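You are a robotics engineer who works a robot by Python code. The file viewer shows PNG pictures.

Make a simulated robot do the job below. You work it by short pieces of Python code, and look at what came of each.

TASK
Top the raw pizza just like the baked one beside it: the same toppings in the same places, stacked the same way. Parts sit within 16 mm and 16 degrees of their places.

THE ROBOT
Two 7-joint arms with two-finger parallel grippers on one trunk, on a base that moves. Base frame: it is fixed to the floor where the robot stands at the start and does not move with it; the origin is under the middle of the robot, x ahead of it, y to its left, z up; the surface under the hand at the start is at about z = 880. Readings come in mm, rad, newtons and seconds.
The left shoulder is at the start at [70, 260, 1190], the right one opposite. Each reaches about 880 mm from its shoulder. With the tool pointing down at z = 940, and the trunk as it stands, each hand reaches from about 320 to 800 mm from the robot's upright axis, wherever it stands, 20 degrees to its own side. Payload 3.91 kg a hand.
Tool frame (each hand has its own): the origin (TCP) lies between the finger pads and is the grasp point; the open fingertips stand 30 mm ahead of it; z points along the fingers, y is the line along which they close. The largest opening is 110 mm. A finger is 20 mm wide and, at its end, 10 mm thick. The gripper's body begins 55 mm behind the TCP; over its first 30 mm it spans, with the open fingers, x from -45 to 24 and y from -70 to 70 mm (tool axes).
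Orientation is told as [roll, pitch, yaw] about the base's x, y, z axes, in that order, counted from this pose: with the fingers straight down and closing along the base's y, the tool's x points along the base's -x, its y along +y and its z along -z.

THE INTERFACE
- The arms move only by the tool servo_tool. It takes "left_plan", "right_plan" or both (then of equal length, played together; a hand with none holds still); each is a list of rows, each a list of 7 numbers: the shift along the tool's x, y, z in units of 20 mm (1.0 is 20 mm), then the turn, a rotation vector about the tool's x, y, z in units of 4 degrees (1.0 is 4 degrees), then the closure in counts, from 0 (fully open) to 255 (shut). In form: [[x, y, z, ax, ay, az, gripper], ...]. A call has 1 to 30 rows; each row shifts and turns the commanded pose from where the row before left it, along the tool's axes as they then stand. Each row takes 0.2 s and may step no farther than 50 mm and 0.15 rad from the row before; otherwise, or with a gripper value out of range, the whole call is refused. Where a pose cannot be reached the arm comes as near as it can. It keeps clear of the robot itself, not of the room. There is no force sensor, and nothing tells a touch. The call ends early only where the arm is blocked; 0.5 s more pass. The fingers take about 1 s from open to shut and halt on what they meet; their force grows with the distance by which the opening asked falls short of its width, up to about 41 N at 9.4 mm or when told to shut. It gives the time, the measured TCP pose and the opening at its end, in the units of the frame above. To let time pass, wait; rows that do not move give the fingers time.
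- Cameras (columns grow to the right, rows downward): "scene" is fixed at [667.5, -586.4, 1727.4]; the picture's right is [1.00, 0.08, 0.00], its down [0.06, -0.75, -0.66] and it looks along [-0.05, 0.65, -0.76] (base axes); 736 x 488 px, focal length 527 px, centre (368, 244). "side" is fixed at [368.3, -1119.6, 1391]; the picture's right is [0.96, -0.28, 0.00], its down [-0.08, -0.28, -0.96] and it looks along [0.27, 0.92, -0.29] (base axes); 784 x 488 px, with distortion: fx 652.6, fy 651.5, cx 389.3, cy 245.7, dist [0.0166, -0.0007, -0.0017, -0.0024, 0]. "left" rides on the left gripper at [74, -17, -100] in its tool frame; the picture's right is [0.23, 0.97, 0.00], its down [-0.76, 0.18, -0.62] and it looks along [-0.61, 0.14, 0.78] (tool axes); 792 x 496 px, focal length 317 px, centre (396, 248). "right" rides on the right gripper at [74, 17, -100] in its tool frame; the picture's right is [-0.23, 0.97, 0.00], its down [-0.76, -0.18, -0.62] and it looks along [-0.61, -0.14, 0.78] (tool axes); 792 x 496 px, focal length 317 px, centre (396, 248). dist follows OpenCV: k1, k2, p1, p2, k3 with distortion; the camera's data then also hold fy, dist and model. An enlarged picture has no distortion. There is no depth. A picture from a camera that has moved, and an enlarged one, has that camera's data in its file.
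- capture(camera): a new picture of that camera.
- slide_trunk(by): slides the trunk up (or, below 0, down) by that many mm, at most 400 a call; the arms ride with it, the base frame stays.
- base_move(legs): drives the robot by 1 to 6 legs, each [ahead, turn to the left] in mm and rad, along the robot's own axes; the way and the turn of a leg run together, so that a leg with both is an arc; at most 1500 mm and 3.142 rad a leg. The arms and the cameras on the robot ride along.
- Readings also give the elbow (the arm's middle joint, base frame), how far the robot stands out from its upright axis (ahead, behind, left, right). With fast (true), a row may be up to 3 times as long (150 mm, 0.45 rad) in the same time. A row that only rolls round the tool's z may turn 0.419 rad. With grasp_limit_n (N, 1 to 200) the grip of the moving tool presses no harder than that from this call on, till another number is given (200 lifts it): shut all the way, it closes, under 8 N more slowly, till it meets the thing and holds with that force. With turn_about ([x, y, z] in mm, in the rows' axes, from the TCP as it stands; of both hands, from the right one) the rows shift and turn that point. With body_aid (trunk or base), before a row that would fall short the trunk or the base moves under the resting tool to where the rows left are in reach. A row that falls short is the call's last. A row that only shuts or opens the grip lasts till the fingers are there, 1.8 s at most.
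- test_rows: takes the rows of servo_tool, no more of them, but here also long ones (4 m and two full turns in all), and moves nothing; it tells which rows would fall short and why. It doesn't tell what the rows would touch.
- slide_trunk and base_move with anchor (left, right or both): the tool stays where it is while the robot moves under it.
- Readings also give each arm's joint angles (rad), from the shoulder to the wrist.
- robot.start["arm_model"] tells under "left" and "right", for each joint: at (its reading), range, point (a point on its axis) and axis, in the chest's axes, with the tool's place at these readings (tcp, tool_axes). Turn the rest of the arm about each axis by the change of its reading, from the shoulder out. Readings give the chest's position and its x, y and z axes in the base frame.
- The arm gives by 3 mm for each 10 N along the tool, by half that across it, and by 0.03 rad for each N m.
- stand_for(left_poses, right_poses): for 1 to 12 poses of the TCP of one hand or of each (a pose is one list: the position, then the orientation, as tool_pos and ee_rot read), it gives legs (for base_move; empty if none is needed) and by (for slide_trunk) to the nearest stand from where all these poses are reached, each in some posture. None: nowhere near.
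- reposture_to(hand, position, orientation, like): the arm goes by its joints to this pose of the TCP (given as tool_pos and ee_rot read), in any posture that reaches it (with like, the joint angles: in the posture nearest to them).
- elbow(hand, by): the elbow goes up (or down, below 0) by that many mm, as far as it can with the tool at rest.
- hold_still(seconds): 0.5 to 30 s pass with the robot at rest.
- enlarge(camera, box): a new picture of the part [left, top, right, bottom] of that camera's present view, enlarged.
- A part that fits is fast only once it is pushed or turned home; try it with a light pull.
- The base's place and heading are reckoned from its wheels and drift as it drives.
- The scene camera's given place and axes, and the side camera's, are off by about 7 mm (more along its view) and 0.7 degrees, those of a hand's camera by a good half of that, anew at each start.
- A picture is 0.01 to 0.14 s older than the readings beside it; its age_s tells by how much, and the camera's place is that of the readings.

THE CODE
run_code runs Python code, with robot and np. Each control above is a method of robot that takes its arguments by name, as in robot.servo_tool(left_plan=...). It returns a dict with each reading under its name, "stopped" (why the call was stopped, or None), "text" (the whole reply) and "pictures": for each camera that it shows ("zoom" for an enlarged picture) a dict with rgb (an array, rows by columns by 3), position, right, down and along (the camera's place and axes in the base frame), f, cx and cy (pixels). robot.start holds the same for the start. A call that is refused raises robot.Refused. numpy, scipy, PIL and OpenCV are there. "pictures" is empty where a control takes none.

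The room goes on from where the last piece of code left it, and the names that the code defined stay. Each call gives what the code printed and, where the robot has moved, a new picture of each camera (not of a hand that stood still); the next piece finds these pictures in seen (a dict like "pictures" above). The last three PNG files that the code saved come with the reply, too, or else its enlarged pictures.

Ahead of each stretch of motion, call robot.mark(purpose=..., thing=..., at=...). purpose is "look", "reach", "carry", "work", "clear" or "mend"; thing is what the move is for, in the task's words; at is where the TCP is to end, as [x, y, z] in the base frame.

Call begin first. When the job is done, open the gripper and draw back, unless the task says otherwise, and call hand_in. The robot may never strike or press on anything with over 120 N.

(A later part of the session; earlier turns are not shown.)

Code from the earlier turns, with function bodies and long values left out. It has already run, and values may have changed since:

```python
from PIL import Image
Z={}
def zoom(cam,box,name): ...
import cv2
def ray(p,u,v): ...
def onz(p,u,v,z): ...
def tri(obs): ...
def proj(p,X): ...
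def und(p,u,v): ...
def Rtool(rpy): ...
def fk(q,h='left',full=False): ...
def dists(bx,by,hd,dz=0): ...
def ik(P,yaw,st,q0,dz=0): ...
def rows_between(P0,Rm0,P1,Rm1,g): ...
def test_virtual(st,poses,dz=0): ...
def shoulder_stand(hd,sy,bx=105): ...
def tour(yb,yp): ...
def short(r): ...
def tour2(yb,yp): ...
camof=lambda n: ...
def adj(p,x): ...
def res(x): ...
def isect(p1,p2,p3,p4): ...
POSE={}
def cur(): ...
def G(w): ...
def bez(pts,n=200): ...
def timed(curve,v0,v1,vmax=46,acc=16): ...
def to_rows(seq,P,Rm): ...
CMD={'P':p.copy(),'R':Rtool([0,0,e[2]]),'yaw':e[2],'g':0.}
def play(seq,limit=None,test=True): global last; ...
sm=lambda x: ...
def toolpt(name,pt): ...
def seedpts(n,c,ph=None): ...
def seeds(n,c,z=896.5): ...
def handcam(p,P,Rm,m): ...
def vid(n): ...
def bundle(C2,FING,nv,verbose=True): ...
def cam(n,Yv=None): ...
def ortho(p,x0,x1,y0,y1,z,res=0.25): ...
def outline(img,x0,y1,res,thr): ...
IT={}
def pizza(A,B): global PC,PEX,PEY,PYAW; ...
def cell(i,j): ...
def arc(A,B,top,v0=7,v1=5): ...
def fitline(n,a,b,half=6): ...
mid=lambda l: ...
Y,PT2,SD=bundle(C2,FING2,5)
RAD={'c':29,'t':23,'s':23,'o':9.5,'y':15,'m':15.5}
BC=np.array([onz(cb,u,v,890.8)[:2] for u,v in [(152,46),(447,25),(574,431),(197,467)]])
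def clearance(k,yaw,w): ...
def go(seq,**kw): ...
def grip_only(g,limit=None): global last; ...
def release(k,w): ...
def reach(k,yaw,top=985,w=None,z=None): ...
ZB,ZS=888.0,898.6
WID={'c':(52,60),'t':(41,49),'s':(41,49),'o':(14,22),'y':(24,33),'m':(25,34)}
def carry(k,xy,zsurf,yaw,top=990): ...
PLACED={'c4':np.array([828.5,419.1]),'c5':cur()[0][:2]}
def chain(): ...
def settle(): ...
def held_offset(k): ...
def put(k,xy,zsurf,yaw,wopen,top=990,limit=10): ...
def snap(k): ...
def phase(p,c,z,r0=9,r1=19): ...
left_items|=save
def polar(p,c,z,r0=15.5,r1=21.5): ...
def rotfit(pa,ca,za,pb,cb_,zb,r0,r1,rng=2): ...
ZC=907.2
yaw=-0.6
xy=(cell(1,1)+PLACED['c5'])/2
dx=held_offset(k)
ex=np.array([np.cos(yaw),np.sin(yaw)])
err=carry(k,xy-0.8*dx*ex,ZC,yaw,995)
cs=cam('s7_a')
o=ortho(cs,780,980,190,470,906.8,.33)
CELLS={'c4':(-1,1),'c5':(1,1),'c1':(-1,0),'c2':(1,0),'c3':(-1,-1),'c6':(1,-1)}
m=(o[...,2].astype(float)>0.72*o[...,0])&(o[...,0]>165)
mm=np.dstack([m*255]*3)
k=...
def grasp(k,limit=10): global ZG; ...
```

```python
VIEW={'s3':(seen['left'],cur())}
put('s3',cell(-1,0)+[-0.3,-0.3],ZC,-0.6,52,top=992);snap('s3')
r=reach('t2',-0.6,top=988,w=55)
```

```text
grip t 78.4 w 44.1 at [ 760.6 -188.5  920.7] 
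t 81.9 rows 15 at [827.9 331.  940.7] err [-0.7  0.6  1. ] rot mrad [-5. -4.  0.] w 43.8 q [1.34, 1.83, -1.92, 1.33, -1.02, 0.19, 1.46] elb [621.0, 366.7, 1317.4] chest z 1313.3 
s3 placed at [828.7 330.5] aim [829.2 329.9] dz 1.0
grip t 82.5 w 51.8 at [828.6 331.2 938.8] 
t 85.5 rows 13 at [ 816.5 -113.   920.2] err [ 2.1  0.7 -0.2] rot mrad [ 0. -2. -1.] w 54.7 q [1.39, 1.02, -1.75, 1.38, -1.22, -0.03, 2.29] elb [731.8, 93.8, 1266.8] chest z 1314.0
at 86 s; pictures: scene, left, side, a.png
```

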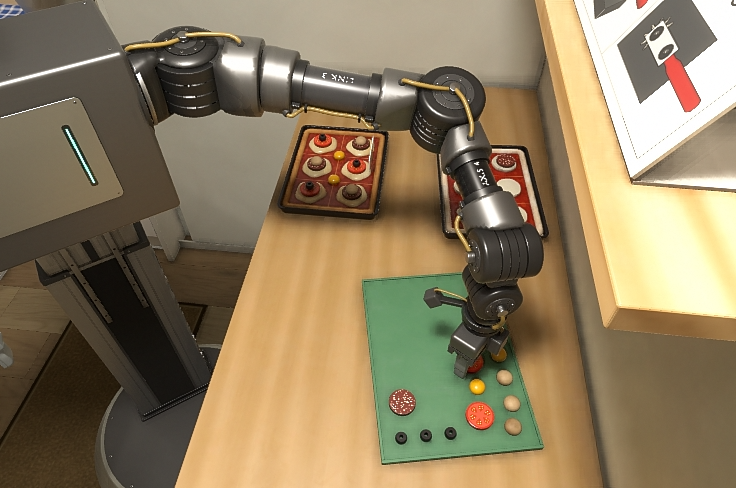

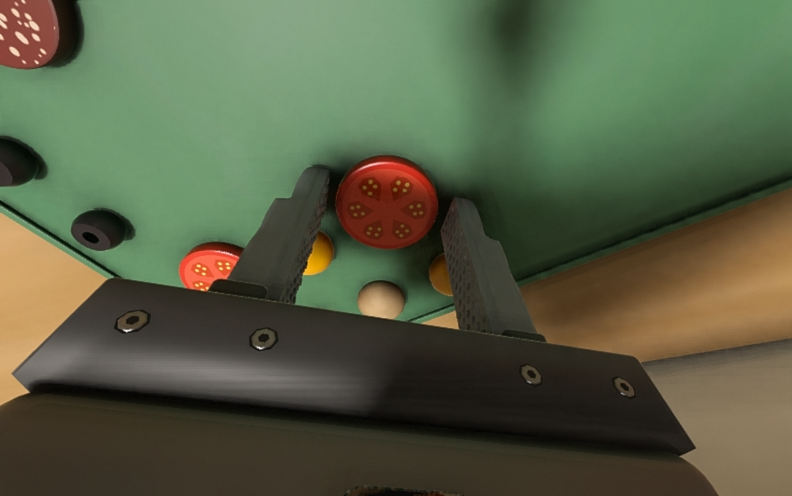

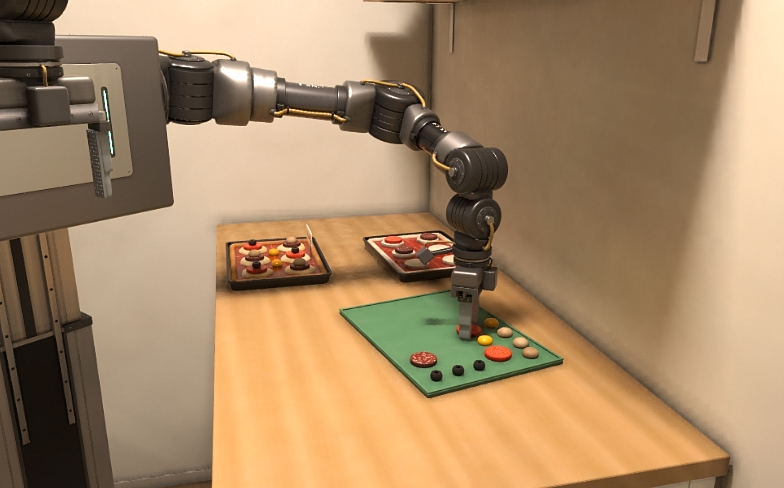

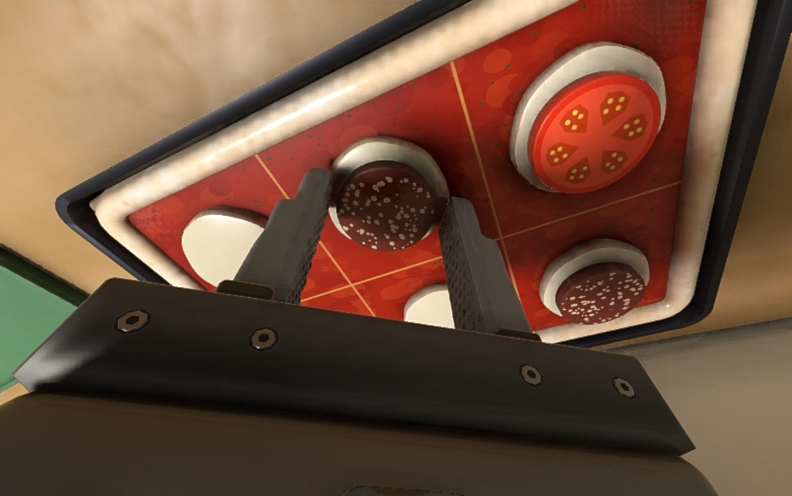

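```python
VIEW['t2']=(seen['left'],cur())
put('t2',cell(1,0)+[-1.0,0],ZC,-0.225,53,top=992);snap('t2')
r=reach('s2',-0.62,top=992,w=54)
```

```text
grip t 86.7 w 45.0 at [ 815.4 -112.7  920.3] 
t 90.0 rows 14 at [926.  332.7 940.8] err [ 0.5 -0.3  1.3] rot mrad [ 0.  1. -0.] w 45.0 q [1.18, 1.45, -1.96, 0.6, -1.03, 0.58, 1.62] elb [698.0, 258.1, 1279.2] chest z 1316.0 
t2 placed at [924.7 333. ] aim [924.5 333.3] dz 1.3
grip t 90.5 w 53.5 at [926.5 330.8 939.8] 
t 94.1 rows 16 at [ 699.4 -200.1  920.5] err [ 2.5 -0.1  0.1] rot mrad [ 1. -3.  5.] w 54.4 q [1.41, 0.82, -1.79, 1.63, -1.24, -0.13, 2.71] elb [726.4, 17.7, 1267.8] chest z 1315.9
at 94 s; pictures: scene, left, side, a.png
```

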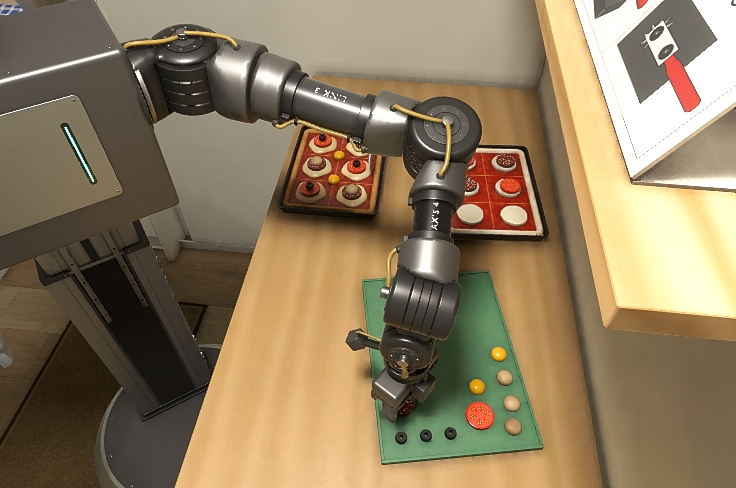

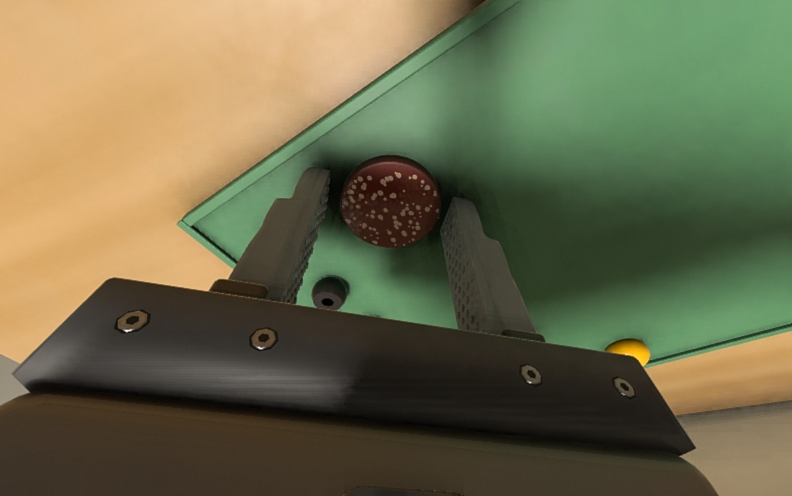

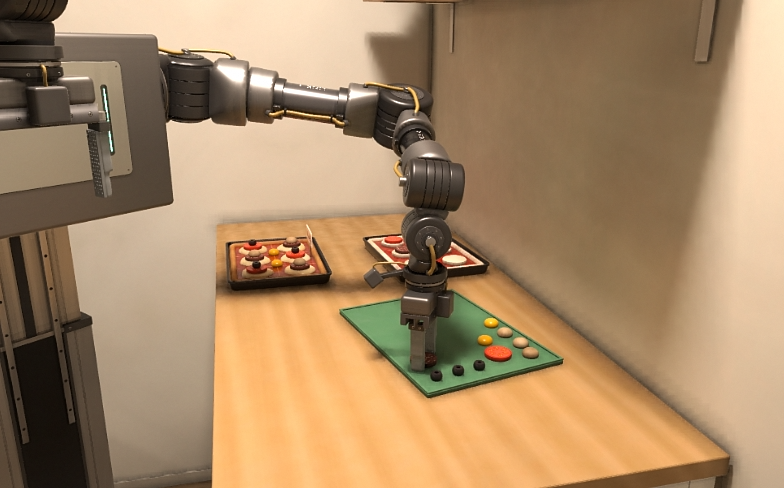

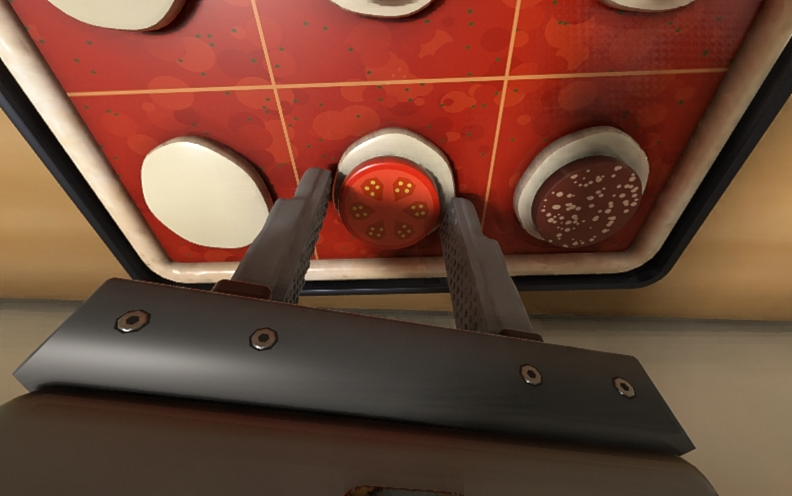

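```python
VIEW['s2']=(seen['left'],cur())
opts=[(clearance('t3',y,55),y) for y in (-0.62,-0.66,-0.7,-0.75,-0.8)];print(opts);yt3=max(opts)[1]
put('s2',cell(1,-1)+[-0.8,-0.3],ZC-0.2,-0.6,52,top=988);snap('s2')
r=reach('t3',yt3,top=988,w=55)
zoom('left',[280,130,600,340],'l8_a');POSE['l8_a']=cur()
zoom('side',[465,305,555,365],'d8_a')
```

```text
[((6.0, 'y2'), -0.62), ((7.4, 'y2'), -0.66), ((7.2, 'm2'), -0.7), ((6.4, 'm2'), -0.75), ((5.8, 'm2'), -0.8)]
grip t 95.5 w 43.9 at [ 697.4 -200.8  920.9] 
t 99.0 rows 15 at [926.5 244.7 939. ] err [-2.3 -0.1 -0.6] rot mrad [ 4.  0. -3.] w 43.9 q [1.28, 1.46, -1.83, 0.85, -1.12, 0.32, 1.4] elb [701.5, 250.7, 1286.3] chest z 1315.5 
s2 placed at [924.8 245.9] aim [927.4 245.7] dz -0.6
grip t 99.8 w 52.0 at [928.4 244.7 939.4] 
t 103.0 rows 14 at [ 825.9 -214.6  920. ] err [ 0.7 -1.3 -0.4] rot mrad [-2. -1. -1.] w 55.1 q [1.43, 0.72, -1.84, 1.0, -1.2, 0.1, 2.18] elb [717.1, -23.0, 1264.0] chest z 1319.1 
l8_a (496, 792, 3) {'position': array([ 757.3, -181.2, 1019.3]), 'right': array([ 0.4,  0.9, -0. ]), 'down': array([ 0.7, -0.3,  0.6]), 'along': array([ 0.6, -0.3, -0.8]), 'f': 749.7, 'cx': 292.1, 'cy': 278.7, 'age_s': 0.042}
d8_a (488, 784, 3) {'position': array([  368.3, -1119.6,  1391. ]), 'right': array([ 1. , -0.3,  0. ]), 'down': array([-0.1, -0.3, -1. ]), 'along': array([ 0.3,  0.9, -0.3]), 'f': 5300.4, 'cx': -589.1, 'cy': -483.2, 'age_s': 0.022}
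at 103 s; pictures: scene, left, side, a.png, l8_a.png, d8_a.png
```

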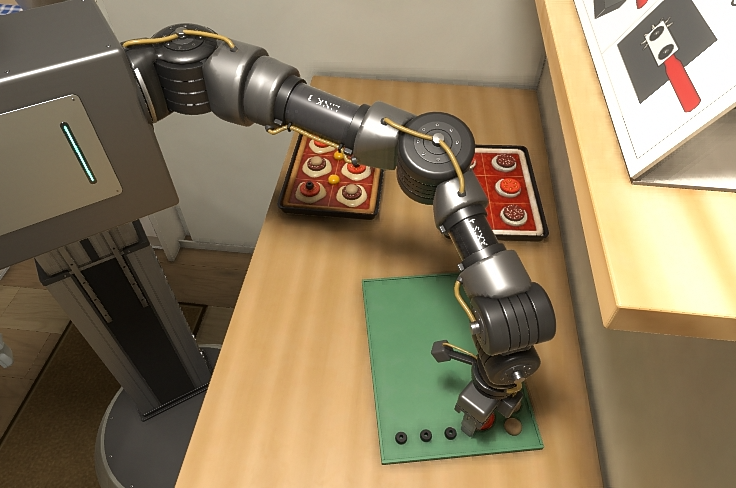

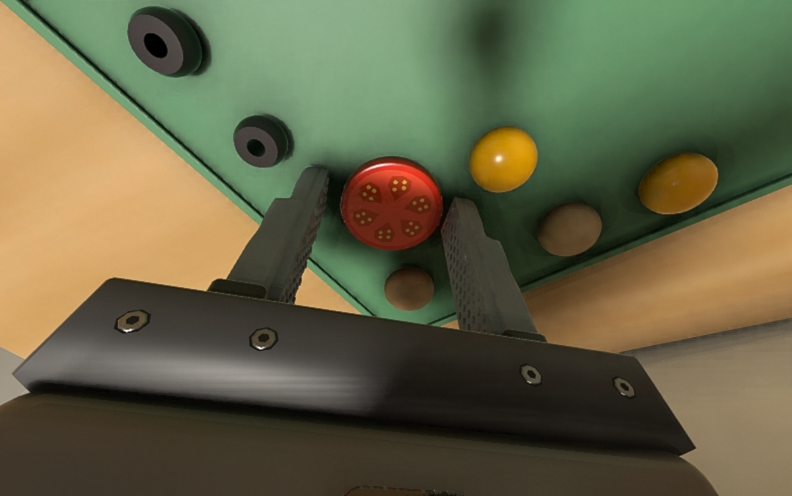

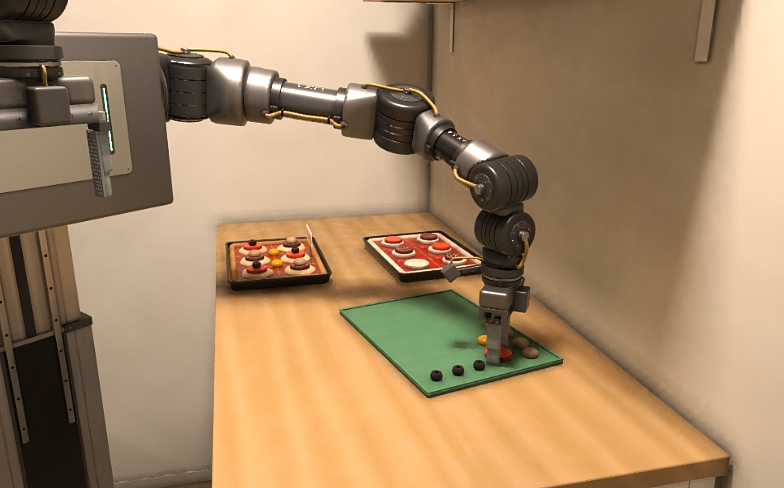

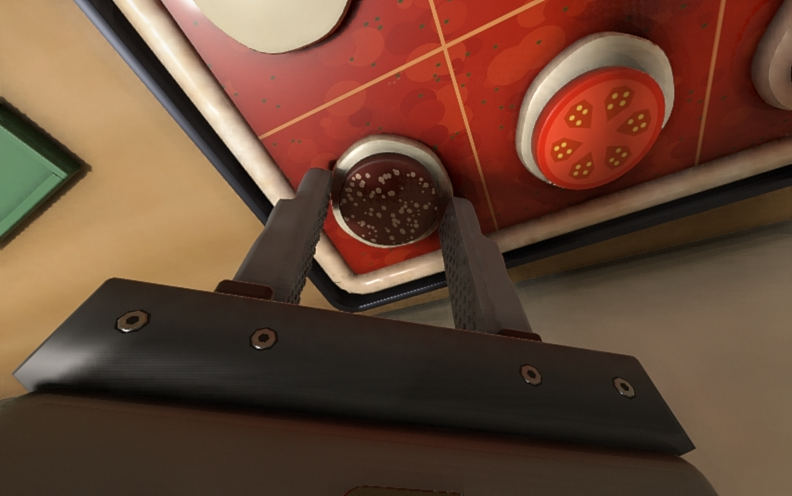

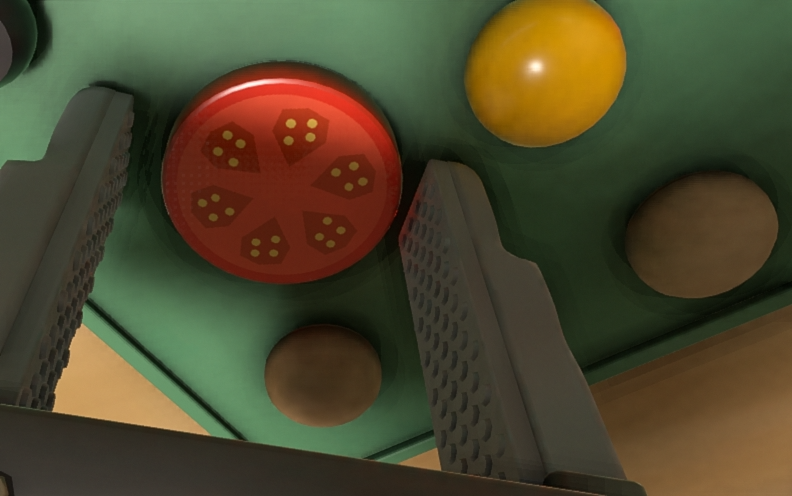

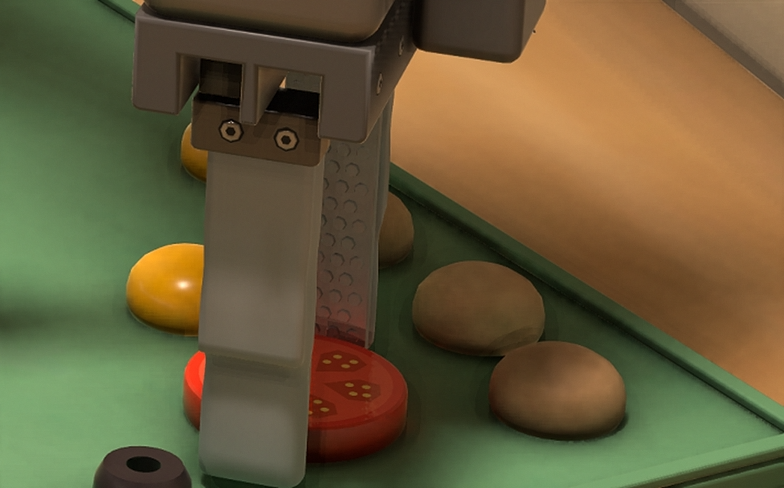

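```python
VIEW['t3']=(seen['left'],cur())
def hc(view):
    p,(P,e)=view;return handcam(p,P,Rtool(e),Y[12:18])
def draw(o,x0,y1,res):
    o=o.copy();f=lambda q:(int(round((q[0]-x0)/res)),int(round((y1-q[1])/res)))
    for k in IT:
        if k[0] in 'oym': cv2.circle(o,f(IT[k]),int(RAD[k[0]]/res),(0,255,255),1)
    for i in range(4):
        e=BC[(i+1)%4]-BC[i];n=np.array([e[1],-e[0]])/np.linalg.norm(e)
        for d in (0,4): cv2.line(o,f(BC[i]+n*d),f(BC[(i+1)%4]+n*d),(255,0,255),1)
    return o
a=draw(ortho(cam('l1_board'),660,930,-305,-70,892,.35),660,-70,.35);b=draw(ortho(hc(VIEW['t3']),660,930,-305,-70,892,.35),660,-70,.35)
Image.fromarray(np.hstack([a,b])).save('a.png')
```

```text
at 103 s; pictures: a.png
```

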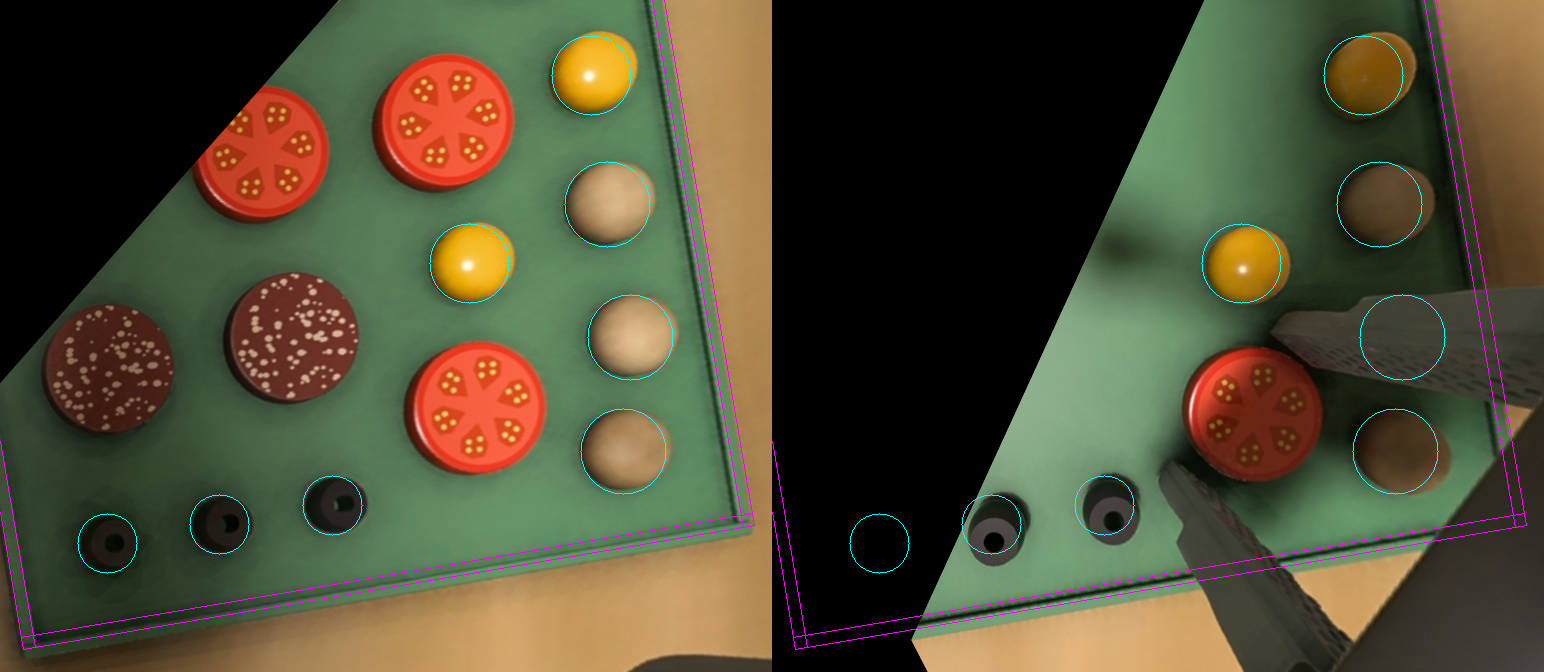

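```python
nb=np.array([np.sin(np.radians(9.6)),-np.cos(np.radians(9.6))]);BC[2]+=2*nb;BC[3]+=2*nb
RAD.update(o=10.4,y=14.2,m=15.0)
for k in ('y1','y2','m1','m2','m3'): IT[k]=IT[k]+[0.5,0]
def clr(k,yaw,w,ox,oy,others):
    ey=np.array([-np.sin(yaw),np.cos(yaw)]);ex=np.array([np.cos(yaw),np.sin(yaw)]);best=w/2-RAD[k[0]]-abs(oy)
    for s in (-1,1):
        c=IT[k]+ex*ox+ey*(oy+s*(w/2+5.2))
        for o in others:
            d=IT[o]-c;best=min(best,np.hypot(max(abs(d@ex)-10,0),max(abs(d@ey)-5.2,0))-RAD[o[0]])
        for i in range(4):
            e=BC[(i+1)%4]-BC[i];n=np.array([e[1],-e[0]])/np.linalg.norm(e)
            best=min(best,(c-BC[i])@n-4-10*abs(n@ex)-5.2*abs(n@ey))
    return best
def bestgrip(k,others,yaws):
    res=[]
    for y in yaws:
        for mg in (3,3.5,4,4.5,5,6):
            for ox in (-2,0,2):
                for oy in (-1,0,1):
                    w=2*(RAD[k[0]]+mg+abs(oy));res.append((round(clr(k,y,w,ox,oy,others)-0.15*abs(ox)-0.3*abs(oy)-0.3*abs(y+.6),2),round(y,2),w,ox,oy))
    return max(res)
rem=['y2','m3','m2','m1','y1','o3','o2','o1'];GR={}
for i,k in enumerate(rem):
    GR[k]=bestgrip(k,rem[i+1:],np.arange(-2.3,0.05 if k[0]!='o' else -0.45,0.05));print(k,[float(v) for v in GR[k]])
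```

```text
y2 [6.0, -0.6, 40.4, 0.0, 0.0]
m3 [4.91, -1.4, 42.0, 0.0, 0.0]
m2 [3.32, -0.4, 37.0, 0.0, 0.0]
m1 [2.75, -0.4, 36.0, 0.0, 0.0]
y1 [5.87, -0.15, 40.4, 0.0, 0.0]
o3 [5.26, -2.05, 32.8, -2.0, 0.0]
o2 [5.26, -2.05, 32.8, -2.0, 0.0]
o1 [4.76, -1.4, 30.8, 0.0, 0.0]
at 103 s; pictures: none, as the robot has not moved
```

```python
put('t3',cell(-1,-1)+[-0.3,-0.5],ZC-0.2,yt3+0.204,53,top=988);snap('t3')
r=reach('y2',-0.6,top=985,w=40,z=920.2)
zoom('left',[300,140,520,280],'l9_a');POSE['l9_a']=cur()
```

```text
grip t 104.2 w 44.8 at [ 825.9 -215.   920.5] 
t 107.5 rows 14 at [833.8 241.5 939.7] err [ 0.9 -0.5  0.4] rot mrad [2. 3. 4.] w 44.8 q [1.55, 1.74, -1.99, 1.45, -1.14, 0.05, 1.8] elb [644.3, 338.3, 1307.5] chest z 1315.5 
t3 placed at [832.6 242.1] aim [832.  242.5] dz 0.4
grip t 108.2 w 52.9 at [834.4 243.5 937.5] 
t 111.0 rows 12 at [ 824.5 -162.1  921.7] err [-0.2  0.1  1.5] rot mrad [ 2. -1.  0.] w 40.9 q [1.46, 0.87, -1.89, 1.21, -1.17, 0.07, 2.29] elb [728.6, 32.6, 1277.6] chest z 1315.6 
l9_a (496, 792, 3) {'position': array([ 753.5, -134.4, 1020.8]), 'right': array([0.4, 0.9, 0. ]), 'down': array([ 0.7, -0.3,  0.6]), 'along': array([ 0.6, -0.2, -0.8]), 'f': 1124.6, 'cx': 346.4, 'cy': 382.6, 'age_s': 0.021}
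at 111 s; pictures: scene, left, side, a.png, l9_a.png
```

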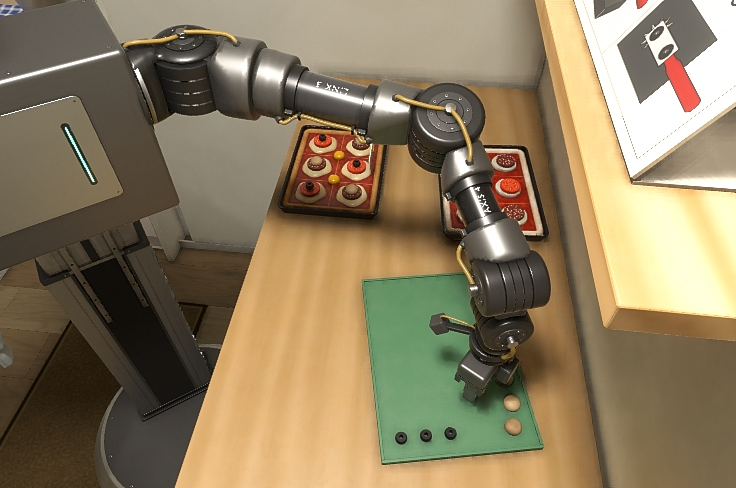

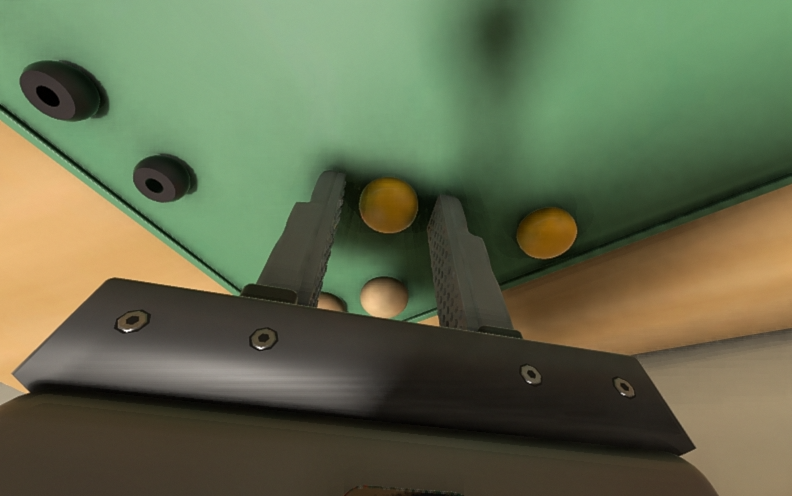

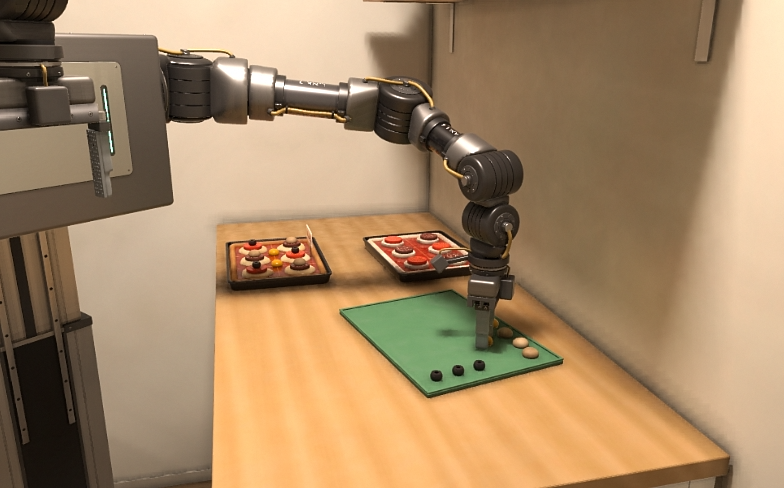

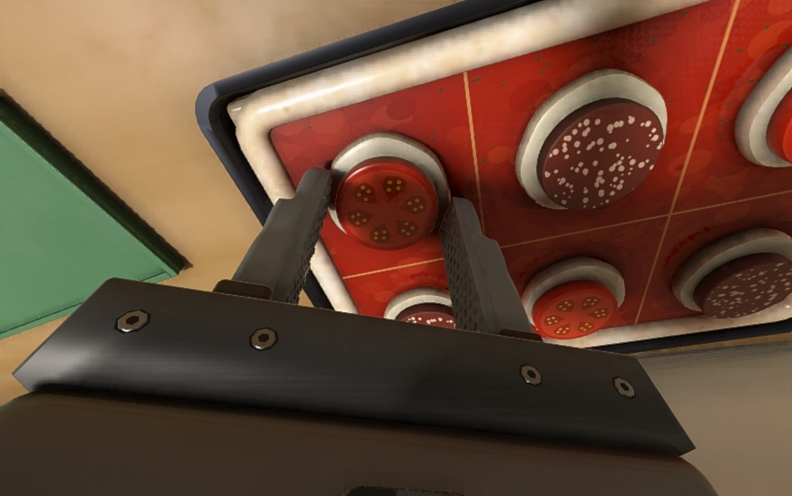

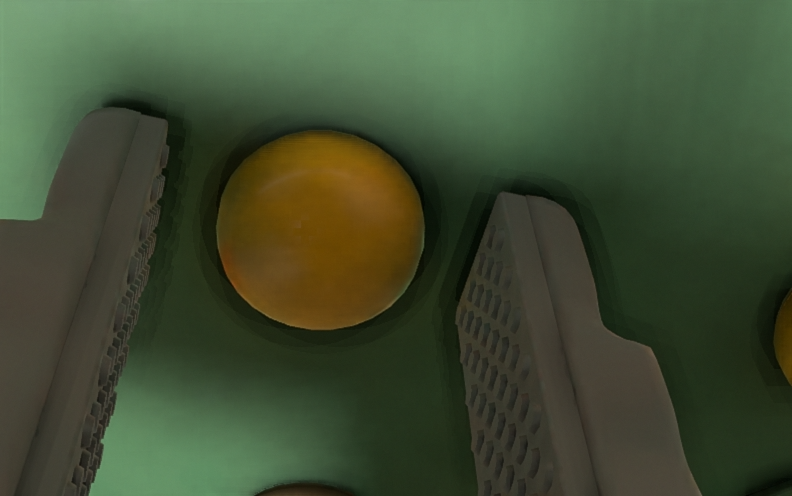

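```python
def grasp(k,limit=10,down=0):
    global ZG
    z0=cur()[0][2]-down
    if down:
        T=CMD['P']-[0,0,down];w=go([(T,CMD['yaw'],255),(T,CMD['yaw'],255)],limit=limit,test=False)['left_gripper_width']
    else: w=grip_only(255,limit)
    ZG=(z0+cur()[0][2]+CMD['P'][2]-0.3)/3
    if not WID[k[0]][0]<w<WID[k[0]][1]: raise RuntimeError('unexpected width %s'%w)
    left_items.discard(k);return w
dx=held_offset('y2');grasp('y2',8,1.5);print(dx,ZG)
zoom('left',[300,140,520,280],'l10_a');POSE['l10_a']=cur()
zoom('side',[455,315,525,360],'d10_a')
```

```text
t 112.7 rows 2 at [ 824.6 -162.6  920.3] err [-0.1 -0.4  1.6] rot mrad [ 2. -3.  0.] w 26.7 q [1.46, 0.87, -1.88, 1.21, -1.17, 0.07, 2.29] elb [731.8, 33.5, 1275.8] chest z 1315.7 
0.17271777110781011 919.6333333333332
l10_a (496, 792, 3) {'position': array([ 753.1, -133.5, 1018. ]), 'right': array([0.4, 0.9, 0. ]), 'down': array([ 0.7, -0.3,  0.6]), 'along': array([ 0.6, -0.2, -0.8]), 'f': 1124.6, 'cx': 346.4, 'cy': 382.6, 'age_s': 0.016}
d10_a (488, 784, 3) {'position': array([  368.3, -1119.6,  1391. ]), 'right': array([ 1. , -0.3,  0. ]), 'down': array([-0.1, -0.3, -1. ]), 'along': array([ 0.3,  0.9, -0.3]), 'f': 7054.6, 'cx': -697.7, 'cy': -751.2, 'age_s': 0.03}
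at 113 s; pictures: scene, left, side, l10_a.png, d10_a.png
```

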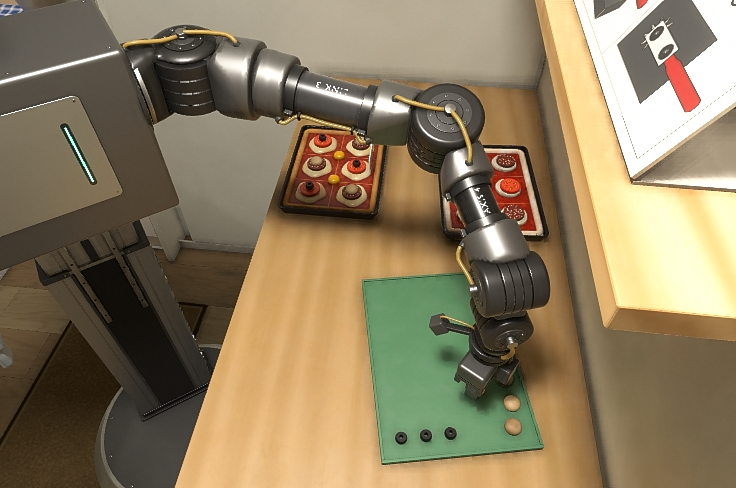

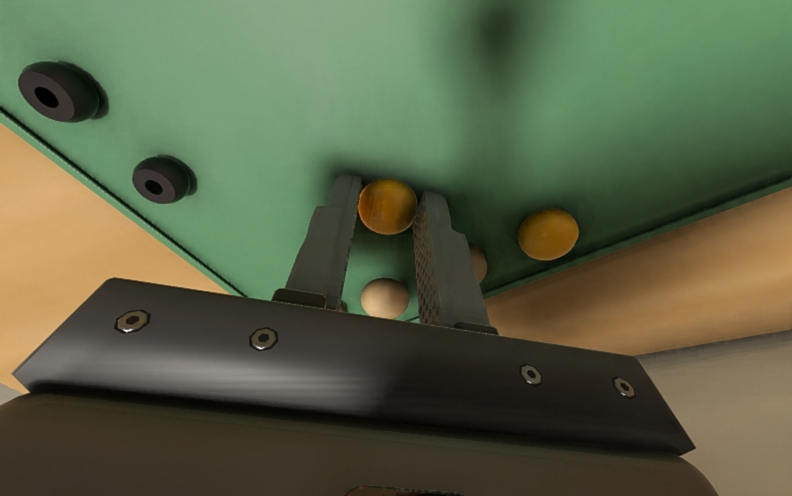

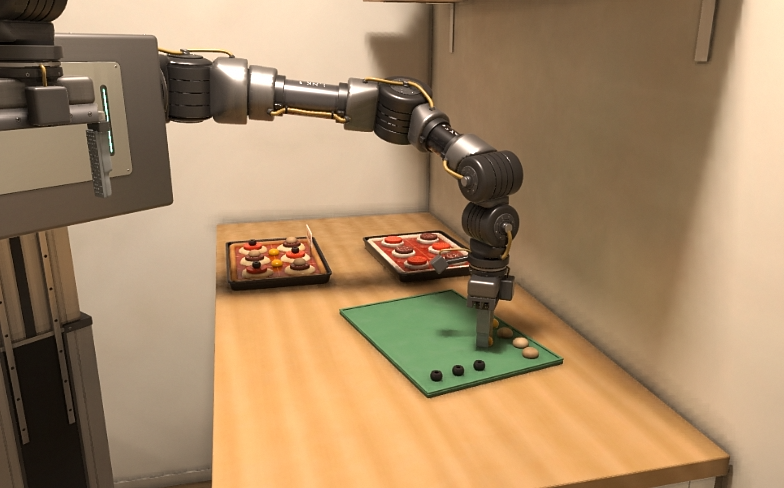

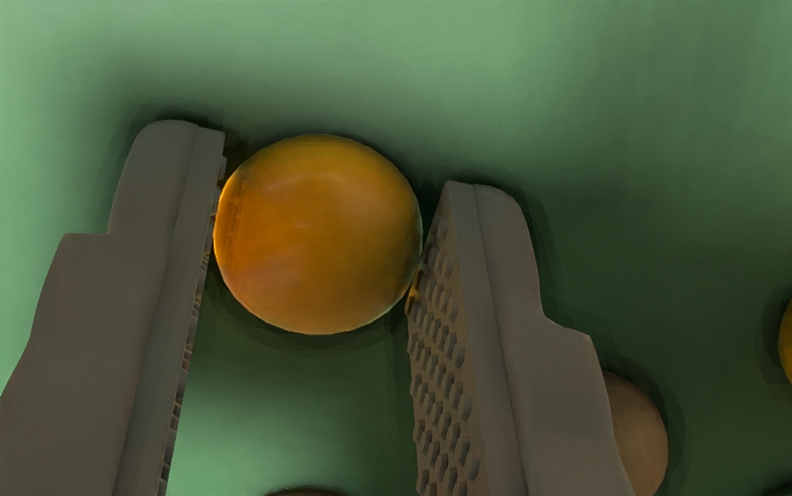

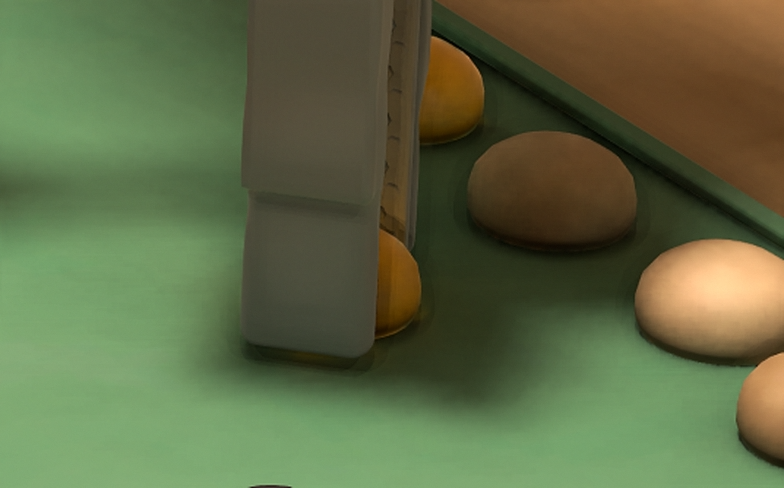

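```python
ZG=920.0;RAD.update(y=13.6,m=14.6)
xy=PC+PEY*44.2
err=carry('y2',xy,ZS,-0.1,995);PLACED['y2']=cur()[0][:2];print(xy,err)
zoom('left',[280,120,540,290],'l11_a');POSE['l11_a']=cur()
zoom('side',[380,220,460,270],'d11_a')
```

```text
t 116.5 rows 16 at [874.8 375.3 930.9] err [-1.3 -0.6  0.1] rot mrad [-2. -2.  1.] w 25.8 q [1.4, 1.67, -2.13, 0.92, -0.95, 0.44, 1.8] elb [658.3, 324.6, 1297.6] chest z 1315.5 
[876.1 375.9] [-1.3 -0.6  0.1]
l11_a (496, 792, 3) {'position': array([ 799.8,  366. , 1031.2]), 'right': array([-0.1,  1. , -0. ]), 'down': array([0.8, 0.1, 0.6]), 'along': array([ 0.6,  0.1, -0.8]), 'f': 926.1, 'cx': 355.2, 'cy': 373.5, 'age_s': 0.023}
d11_a (488, 784, 3) {'position': array([  368.3, -1119.6,  1391. ]), 'right': array([ 1. , -0.3,  0. ]), 'down': array([-0.1, -0.3, -1. ]), 'along': array([ 0.3,  0.9, -0.3]), 'f': 6357.1, 'cx': 92.3, 'cy': 250.8, 'age_s': 0.037}
at 116 s; pictures: scene, left, side, l11_a.png, d11_a.png
```

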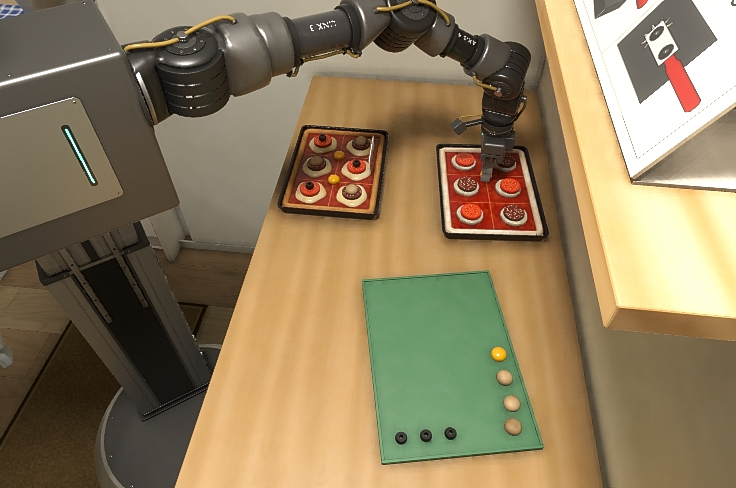

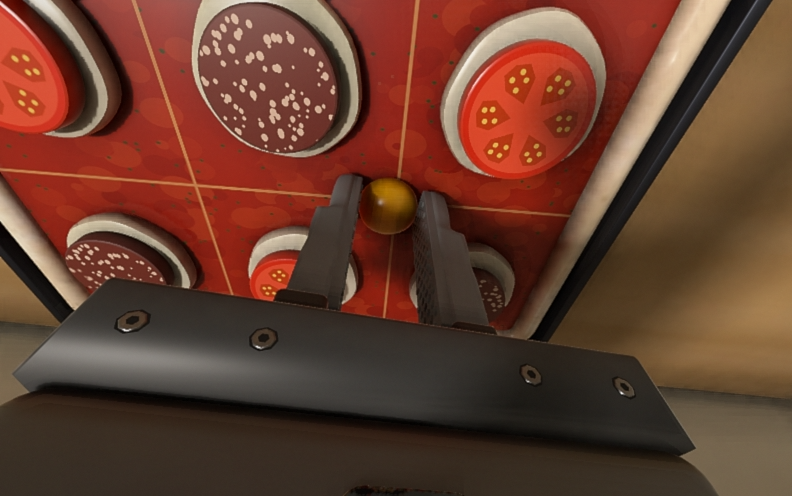

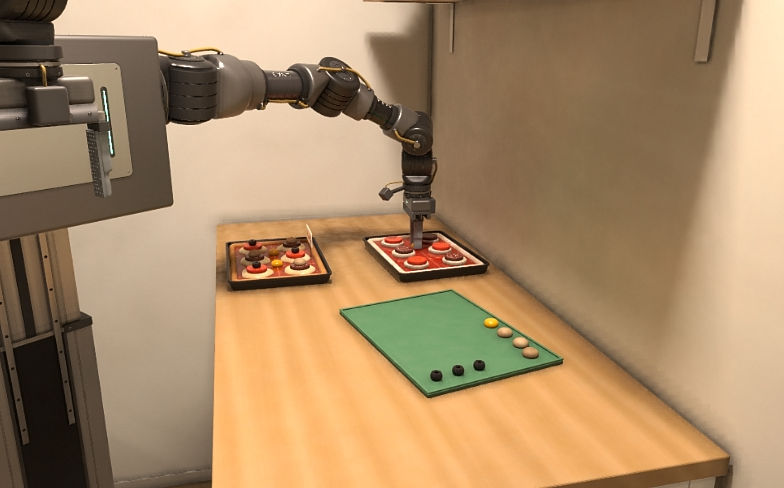

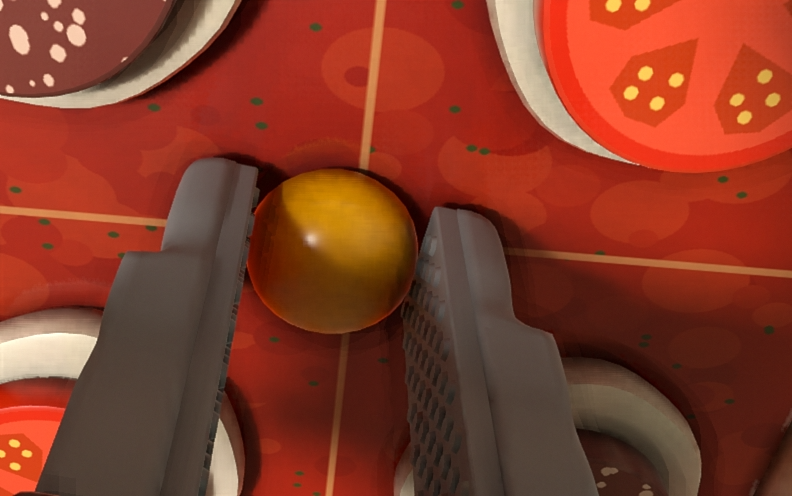

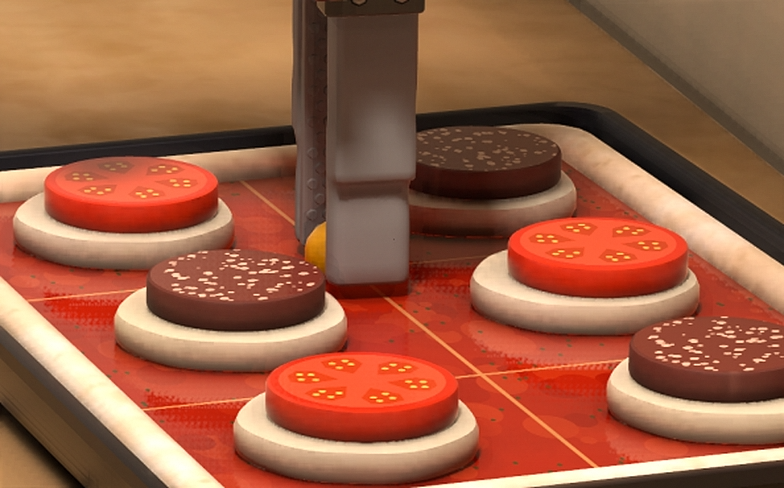

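```python
zoom('scene',[440,145,545,235],'s11_a')
zoom('left',[400,0,700,190],'l11_b');POSE['l11_b']=cur()
def seedpix(p,c,z):
    Z['x_']=p;return seedpts('x_',np.array(c),None) if z is None else None
def centre_of(p,c,z,kind):
    o=ortho(p,c[0]-30,c[0]+30,c[1]-30,c[1]+30,z,.2);return o
rows=[]
for n in ('s11_a','d11_a','l11_b'):
    p=cam(n);row=[]
    for k in ('t1','t2','t3','s1','s2','s3'):
        ij={'t1':(-1,1),'t2':(1,0),'t3':(-1,-1),'s1':(1,1),'s2':(1,-1),'s3':(-1,0)}[k];c=cell(*ij)
        o=ortho(p,c[0]-32,c[0]+32,c[1]-32,c[1]+32,915.0,.32)[:200,:200].copy()
        cv2.circle(o,(100,100),int(22.3/.32),(0,255,255),1);cv2.drawMarker(o,(100,100),(0,255,255),cv2.MARKER_CROSS,10);row.append(o)
    rows.append(np.hstack(row))
Image.fromarray(np.vstack(rows)).save('a.png')
```

```text
s11_a (488, 736, 3) {'position': array([ 667.5, -586.4, 1727.4]), 'right': array([1. , 0.1, 0. ]), 'down': array([ 0.1, -0.8, -0.7]), 'along': array([-0. ,  0.7, -0.8]), 'f': 2856.3, 'cx': -307.1, 'cy': 536.8, 'age_s': 0.034}
l11_b (496, 792, 3) {'position': array([ 799.8,  366. , 1031.2]), 'right': array([-0.1,  1. , -0. ]), 'down': array([0.8, 0.1, 0.6]), 'along': array([ 0.6,  0.1, -0.8]), 'f': 828.6, 'cx': -6.0, 'cy': 647.4, 'age_s': 0.023}
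at 116 s; pictures: s11_a.png, l11_b.png, a.png
```

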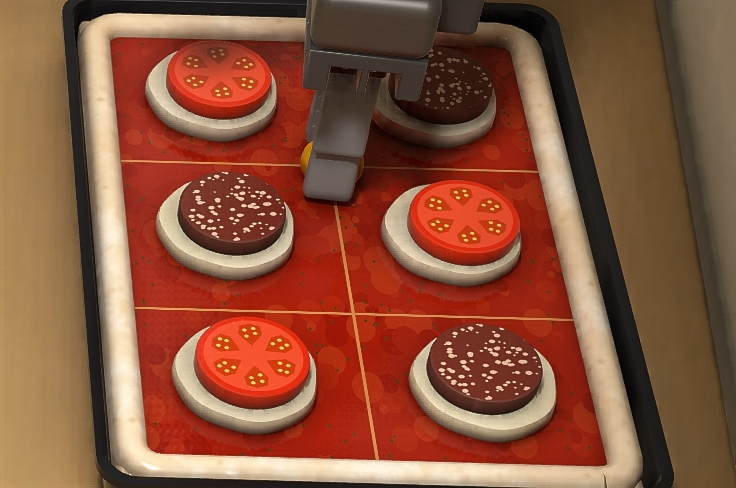

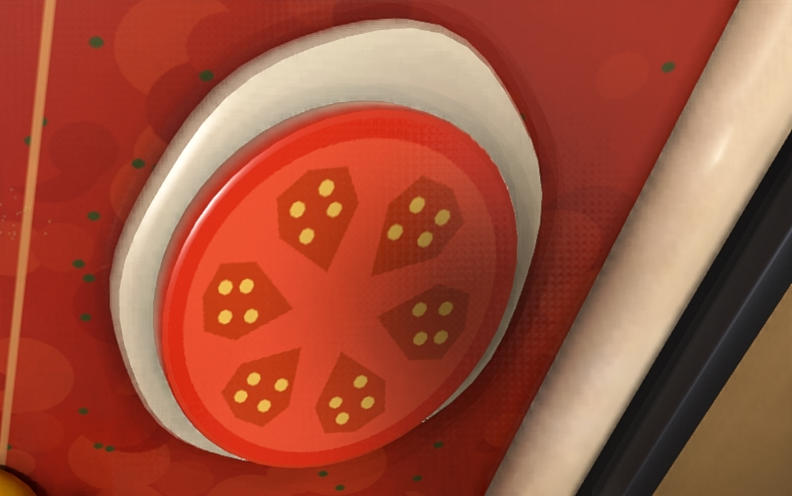

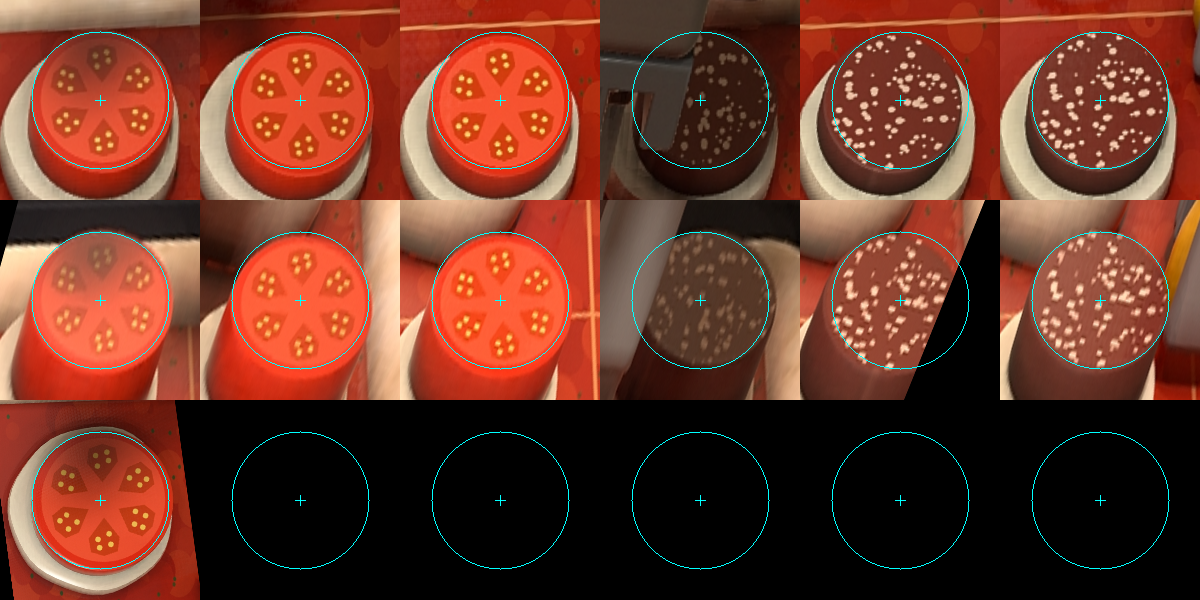

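```python
ZTOP=915.0
release('y2',38)
r=reach('m3',-1.4,top=992,w=40,z=919.6)
zoom('left',[280,120,540,290],'l12_a');POSE['l12_a']=cur()
```

```text
grip t 117.3 w 38.0 at [874.5 374.8 931. ] 
Traceback (most recent call last):
  File "code49", line 4, in <module>
    r=reach('m3',-1.4,top=992,w=40,z=919.6)
  File "code27", line 37, in reach
    return go([(p,y0+(yaw-y0)*sm((f-.12)/.72),G(w) if f>0.2 else g0) for p,f in zip(pts,fr)])
  File "code27", line 23, in go
    b=(CMD['P'].copy(),CMD['R'].copy(),*cur());r=play(seq,**kw);HIST.append((b,seq[-1],cur()));return r
                                                 ~~~~^^^^^^^^^^
  File "code16", line 29, in play
    r=robot.servo_tool(left_plan=rows,**kw);last=r
Refused: row 7 steps farther than a row can; nothing moved
at 117 s; pictures: scene, left, side
```

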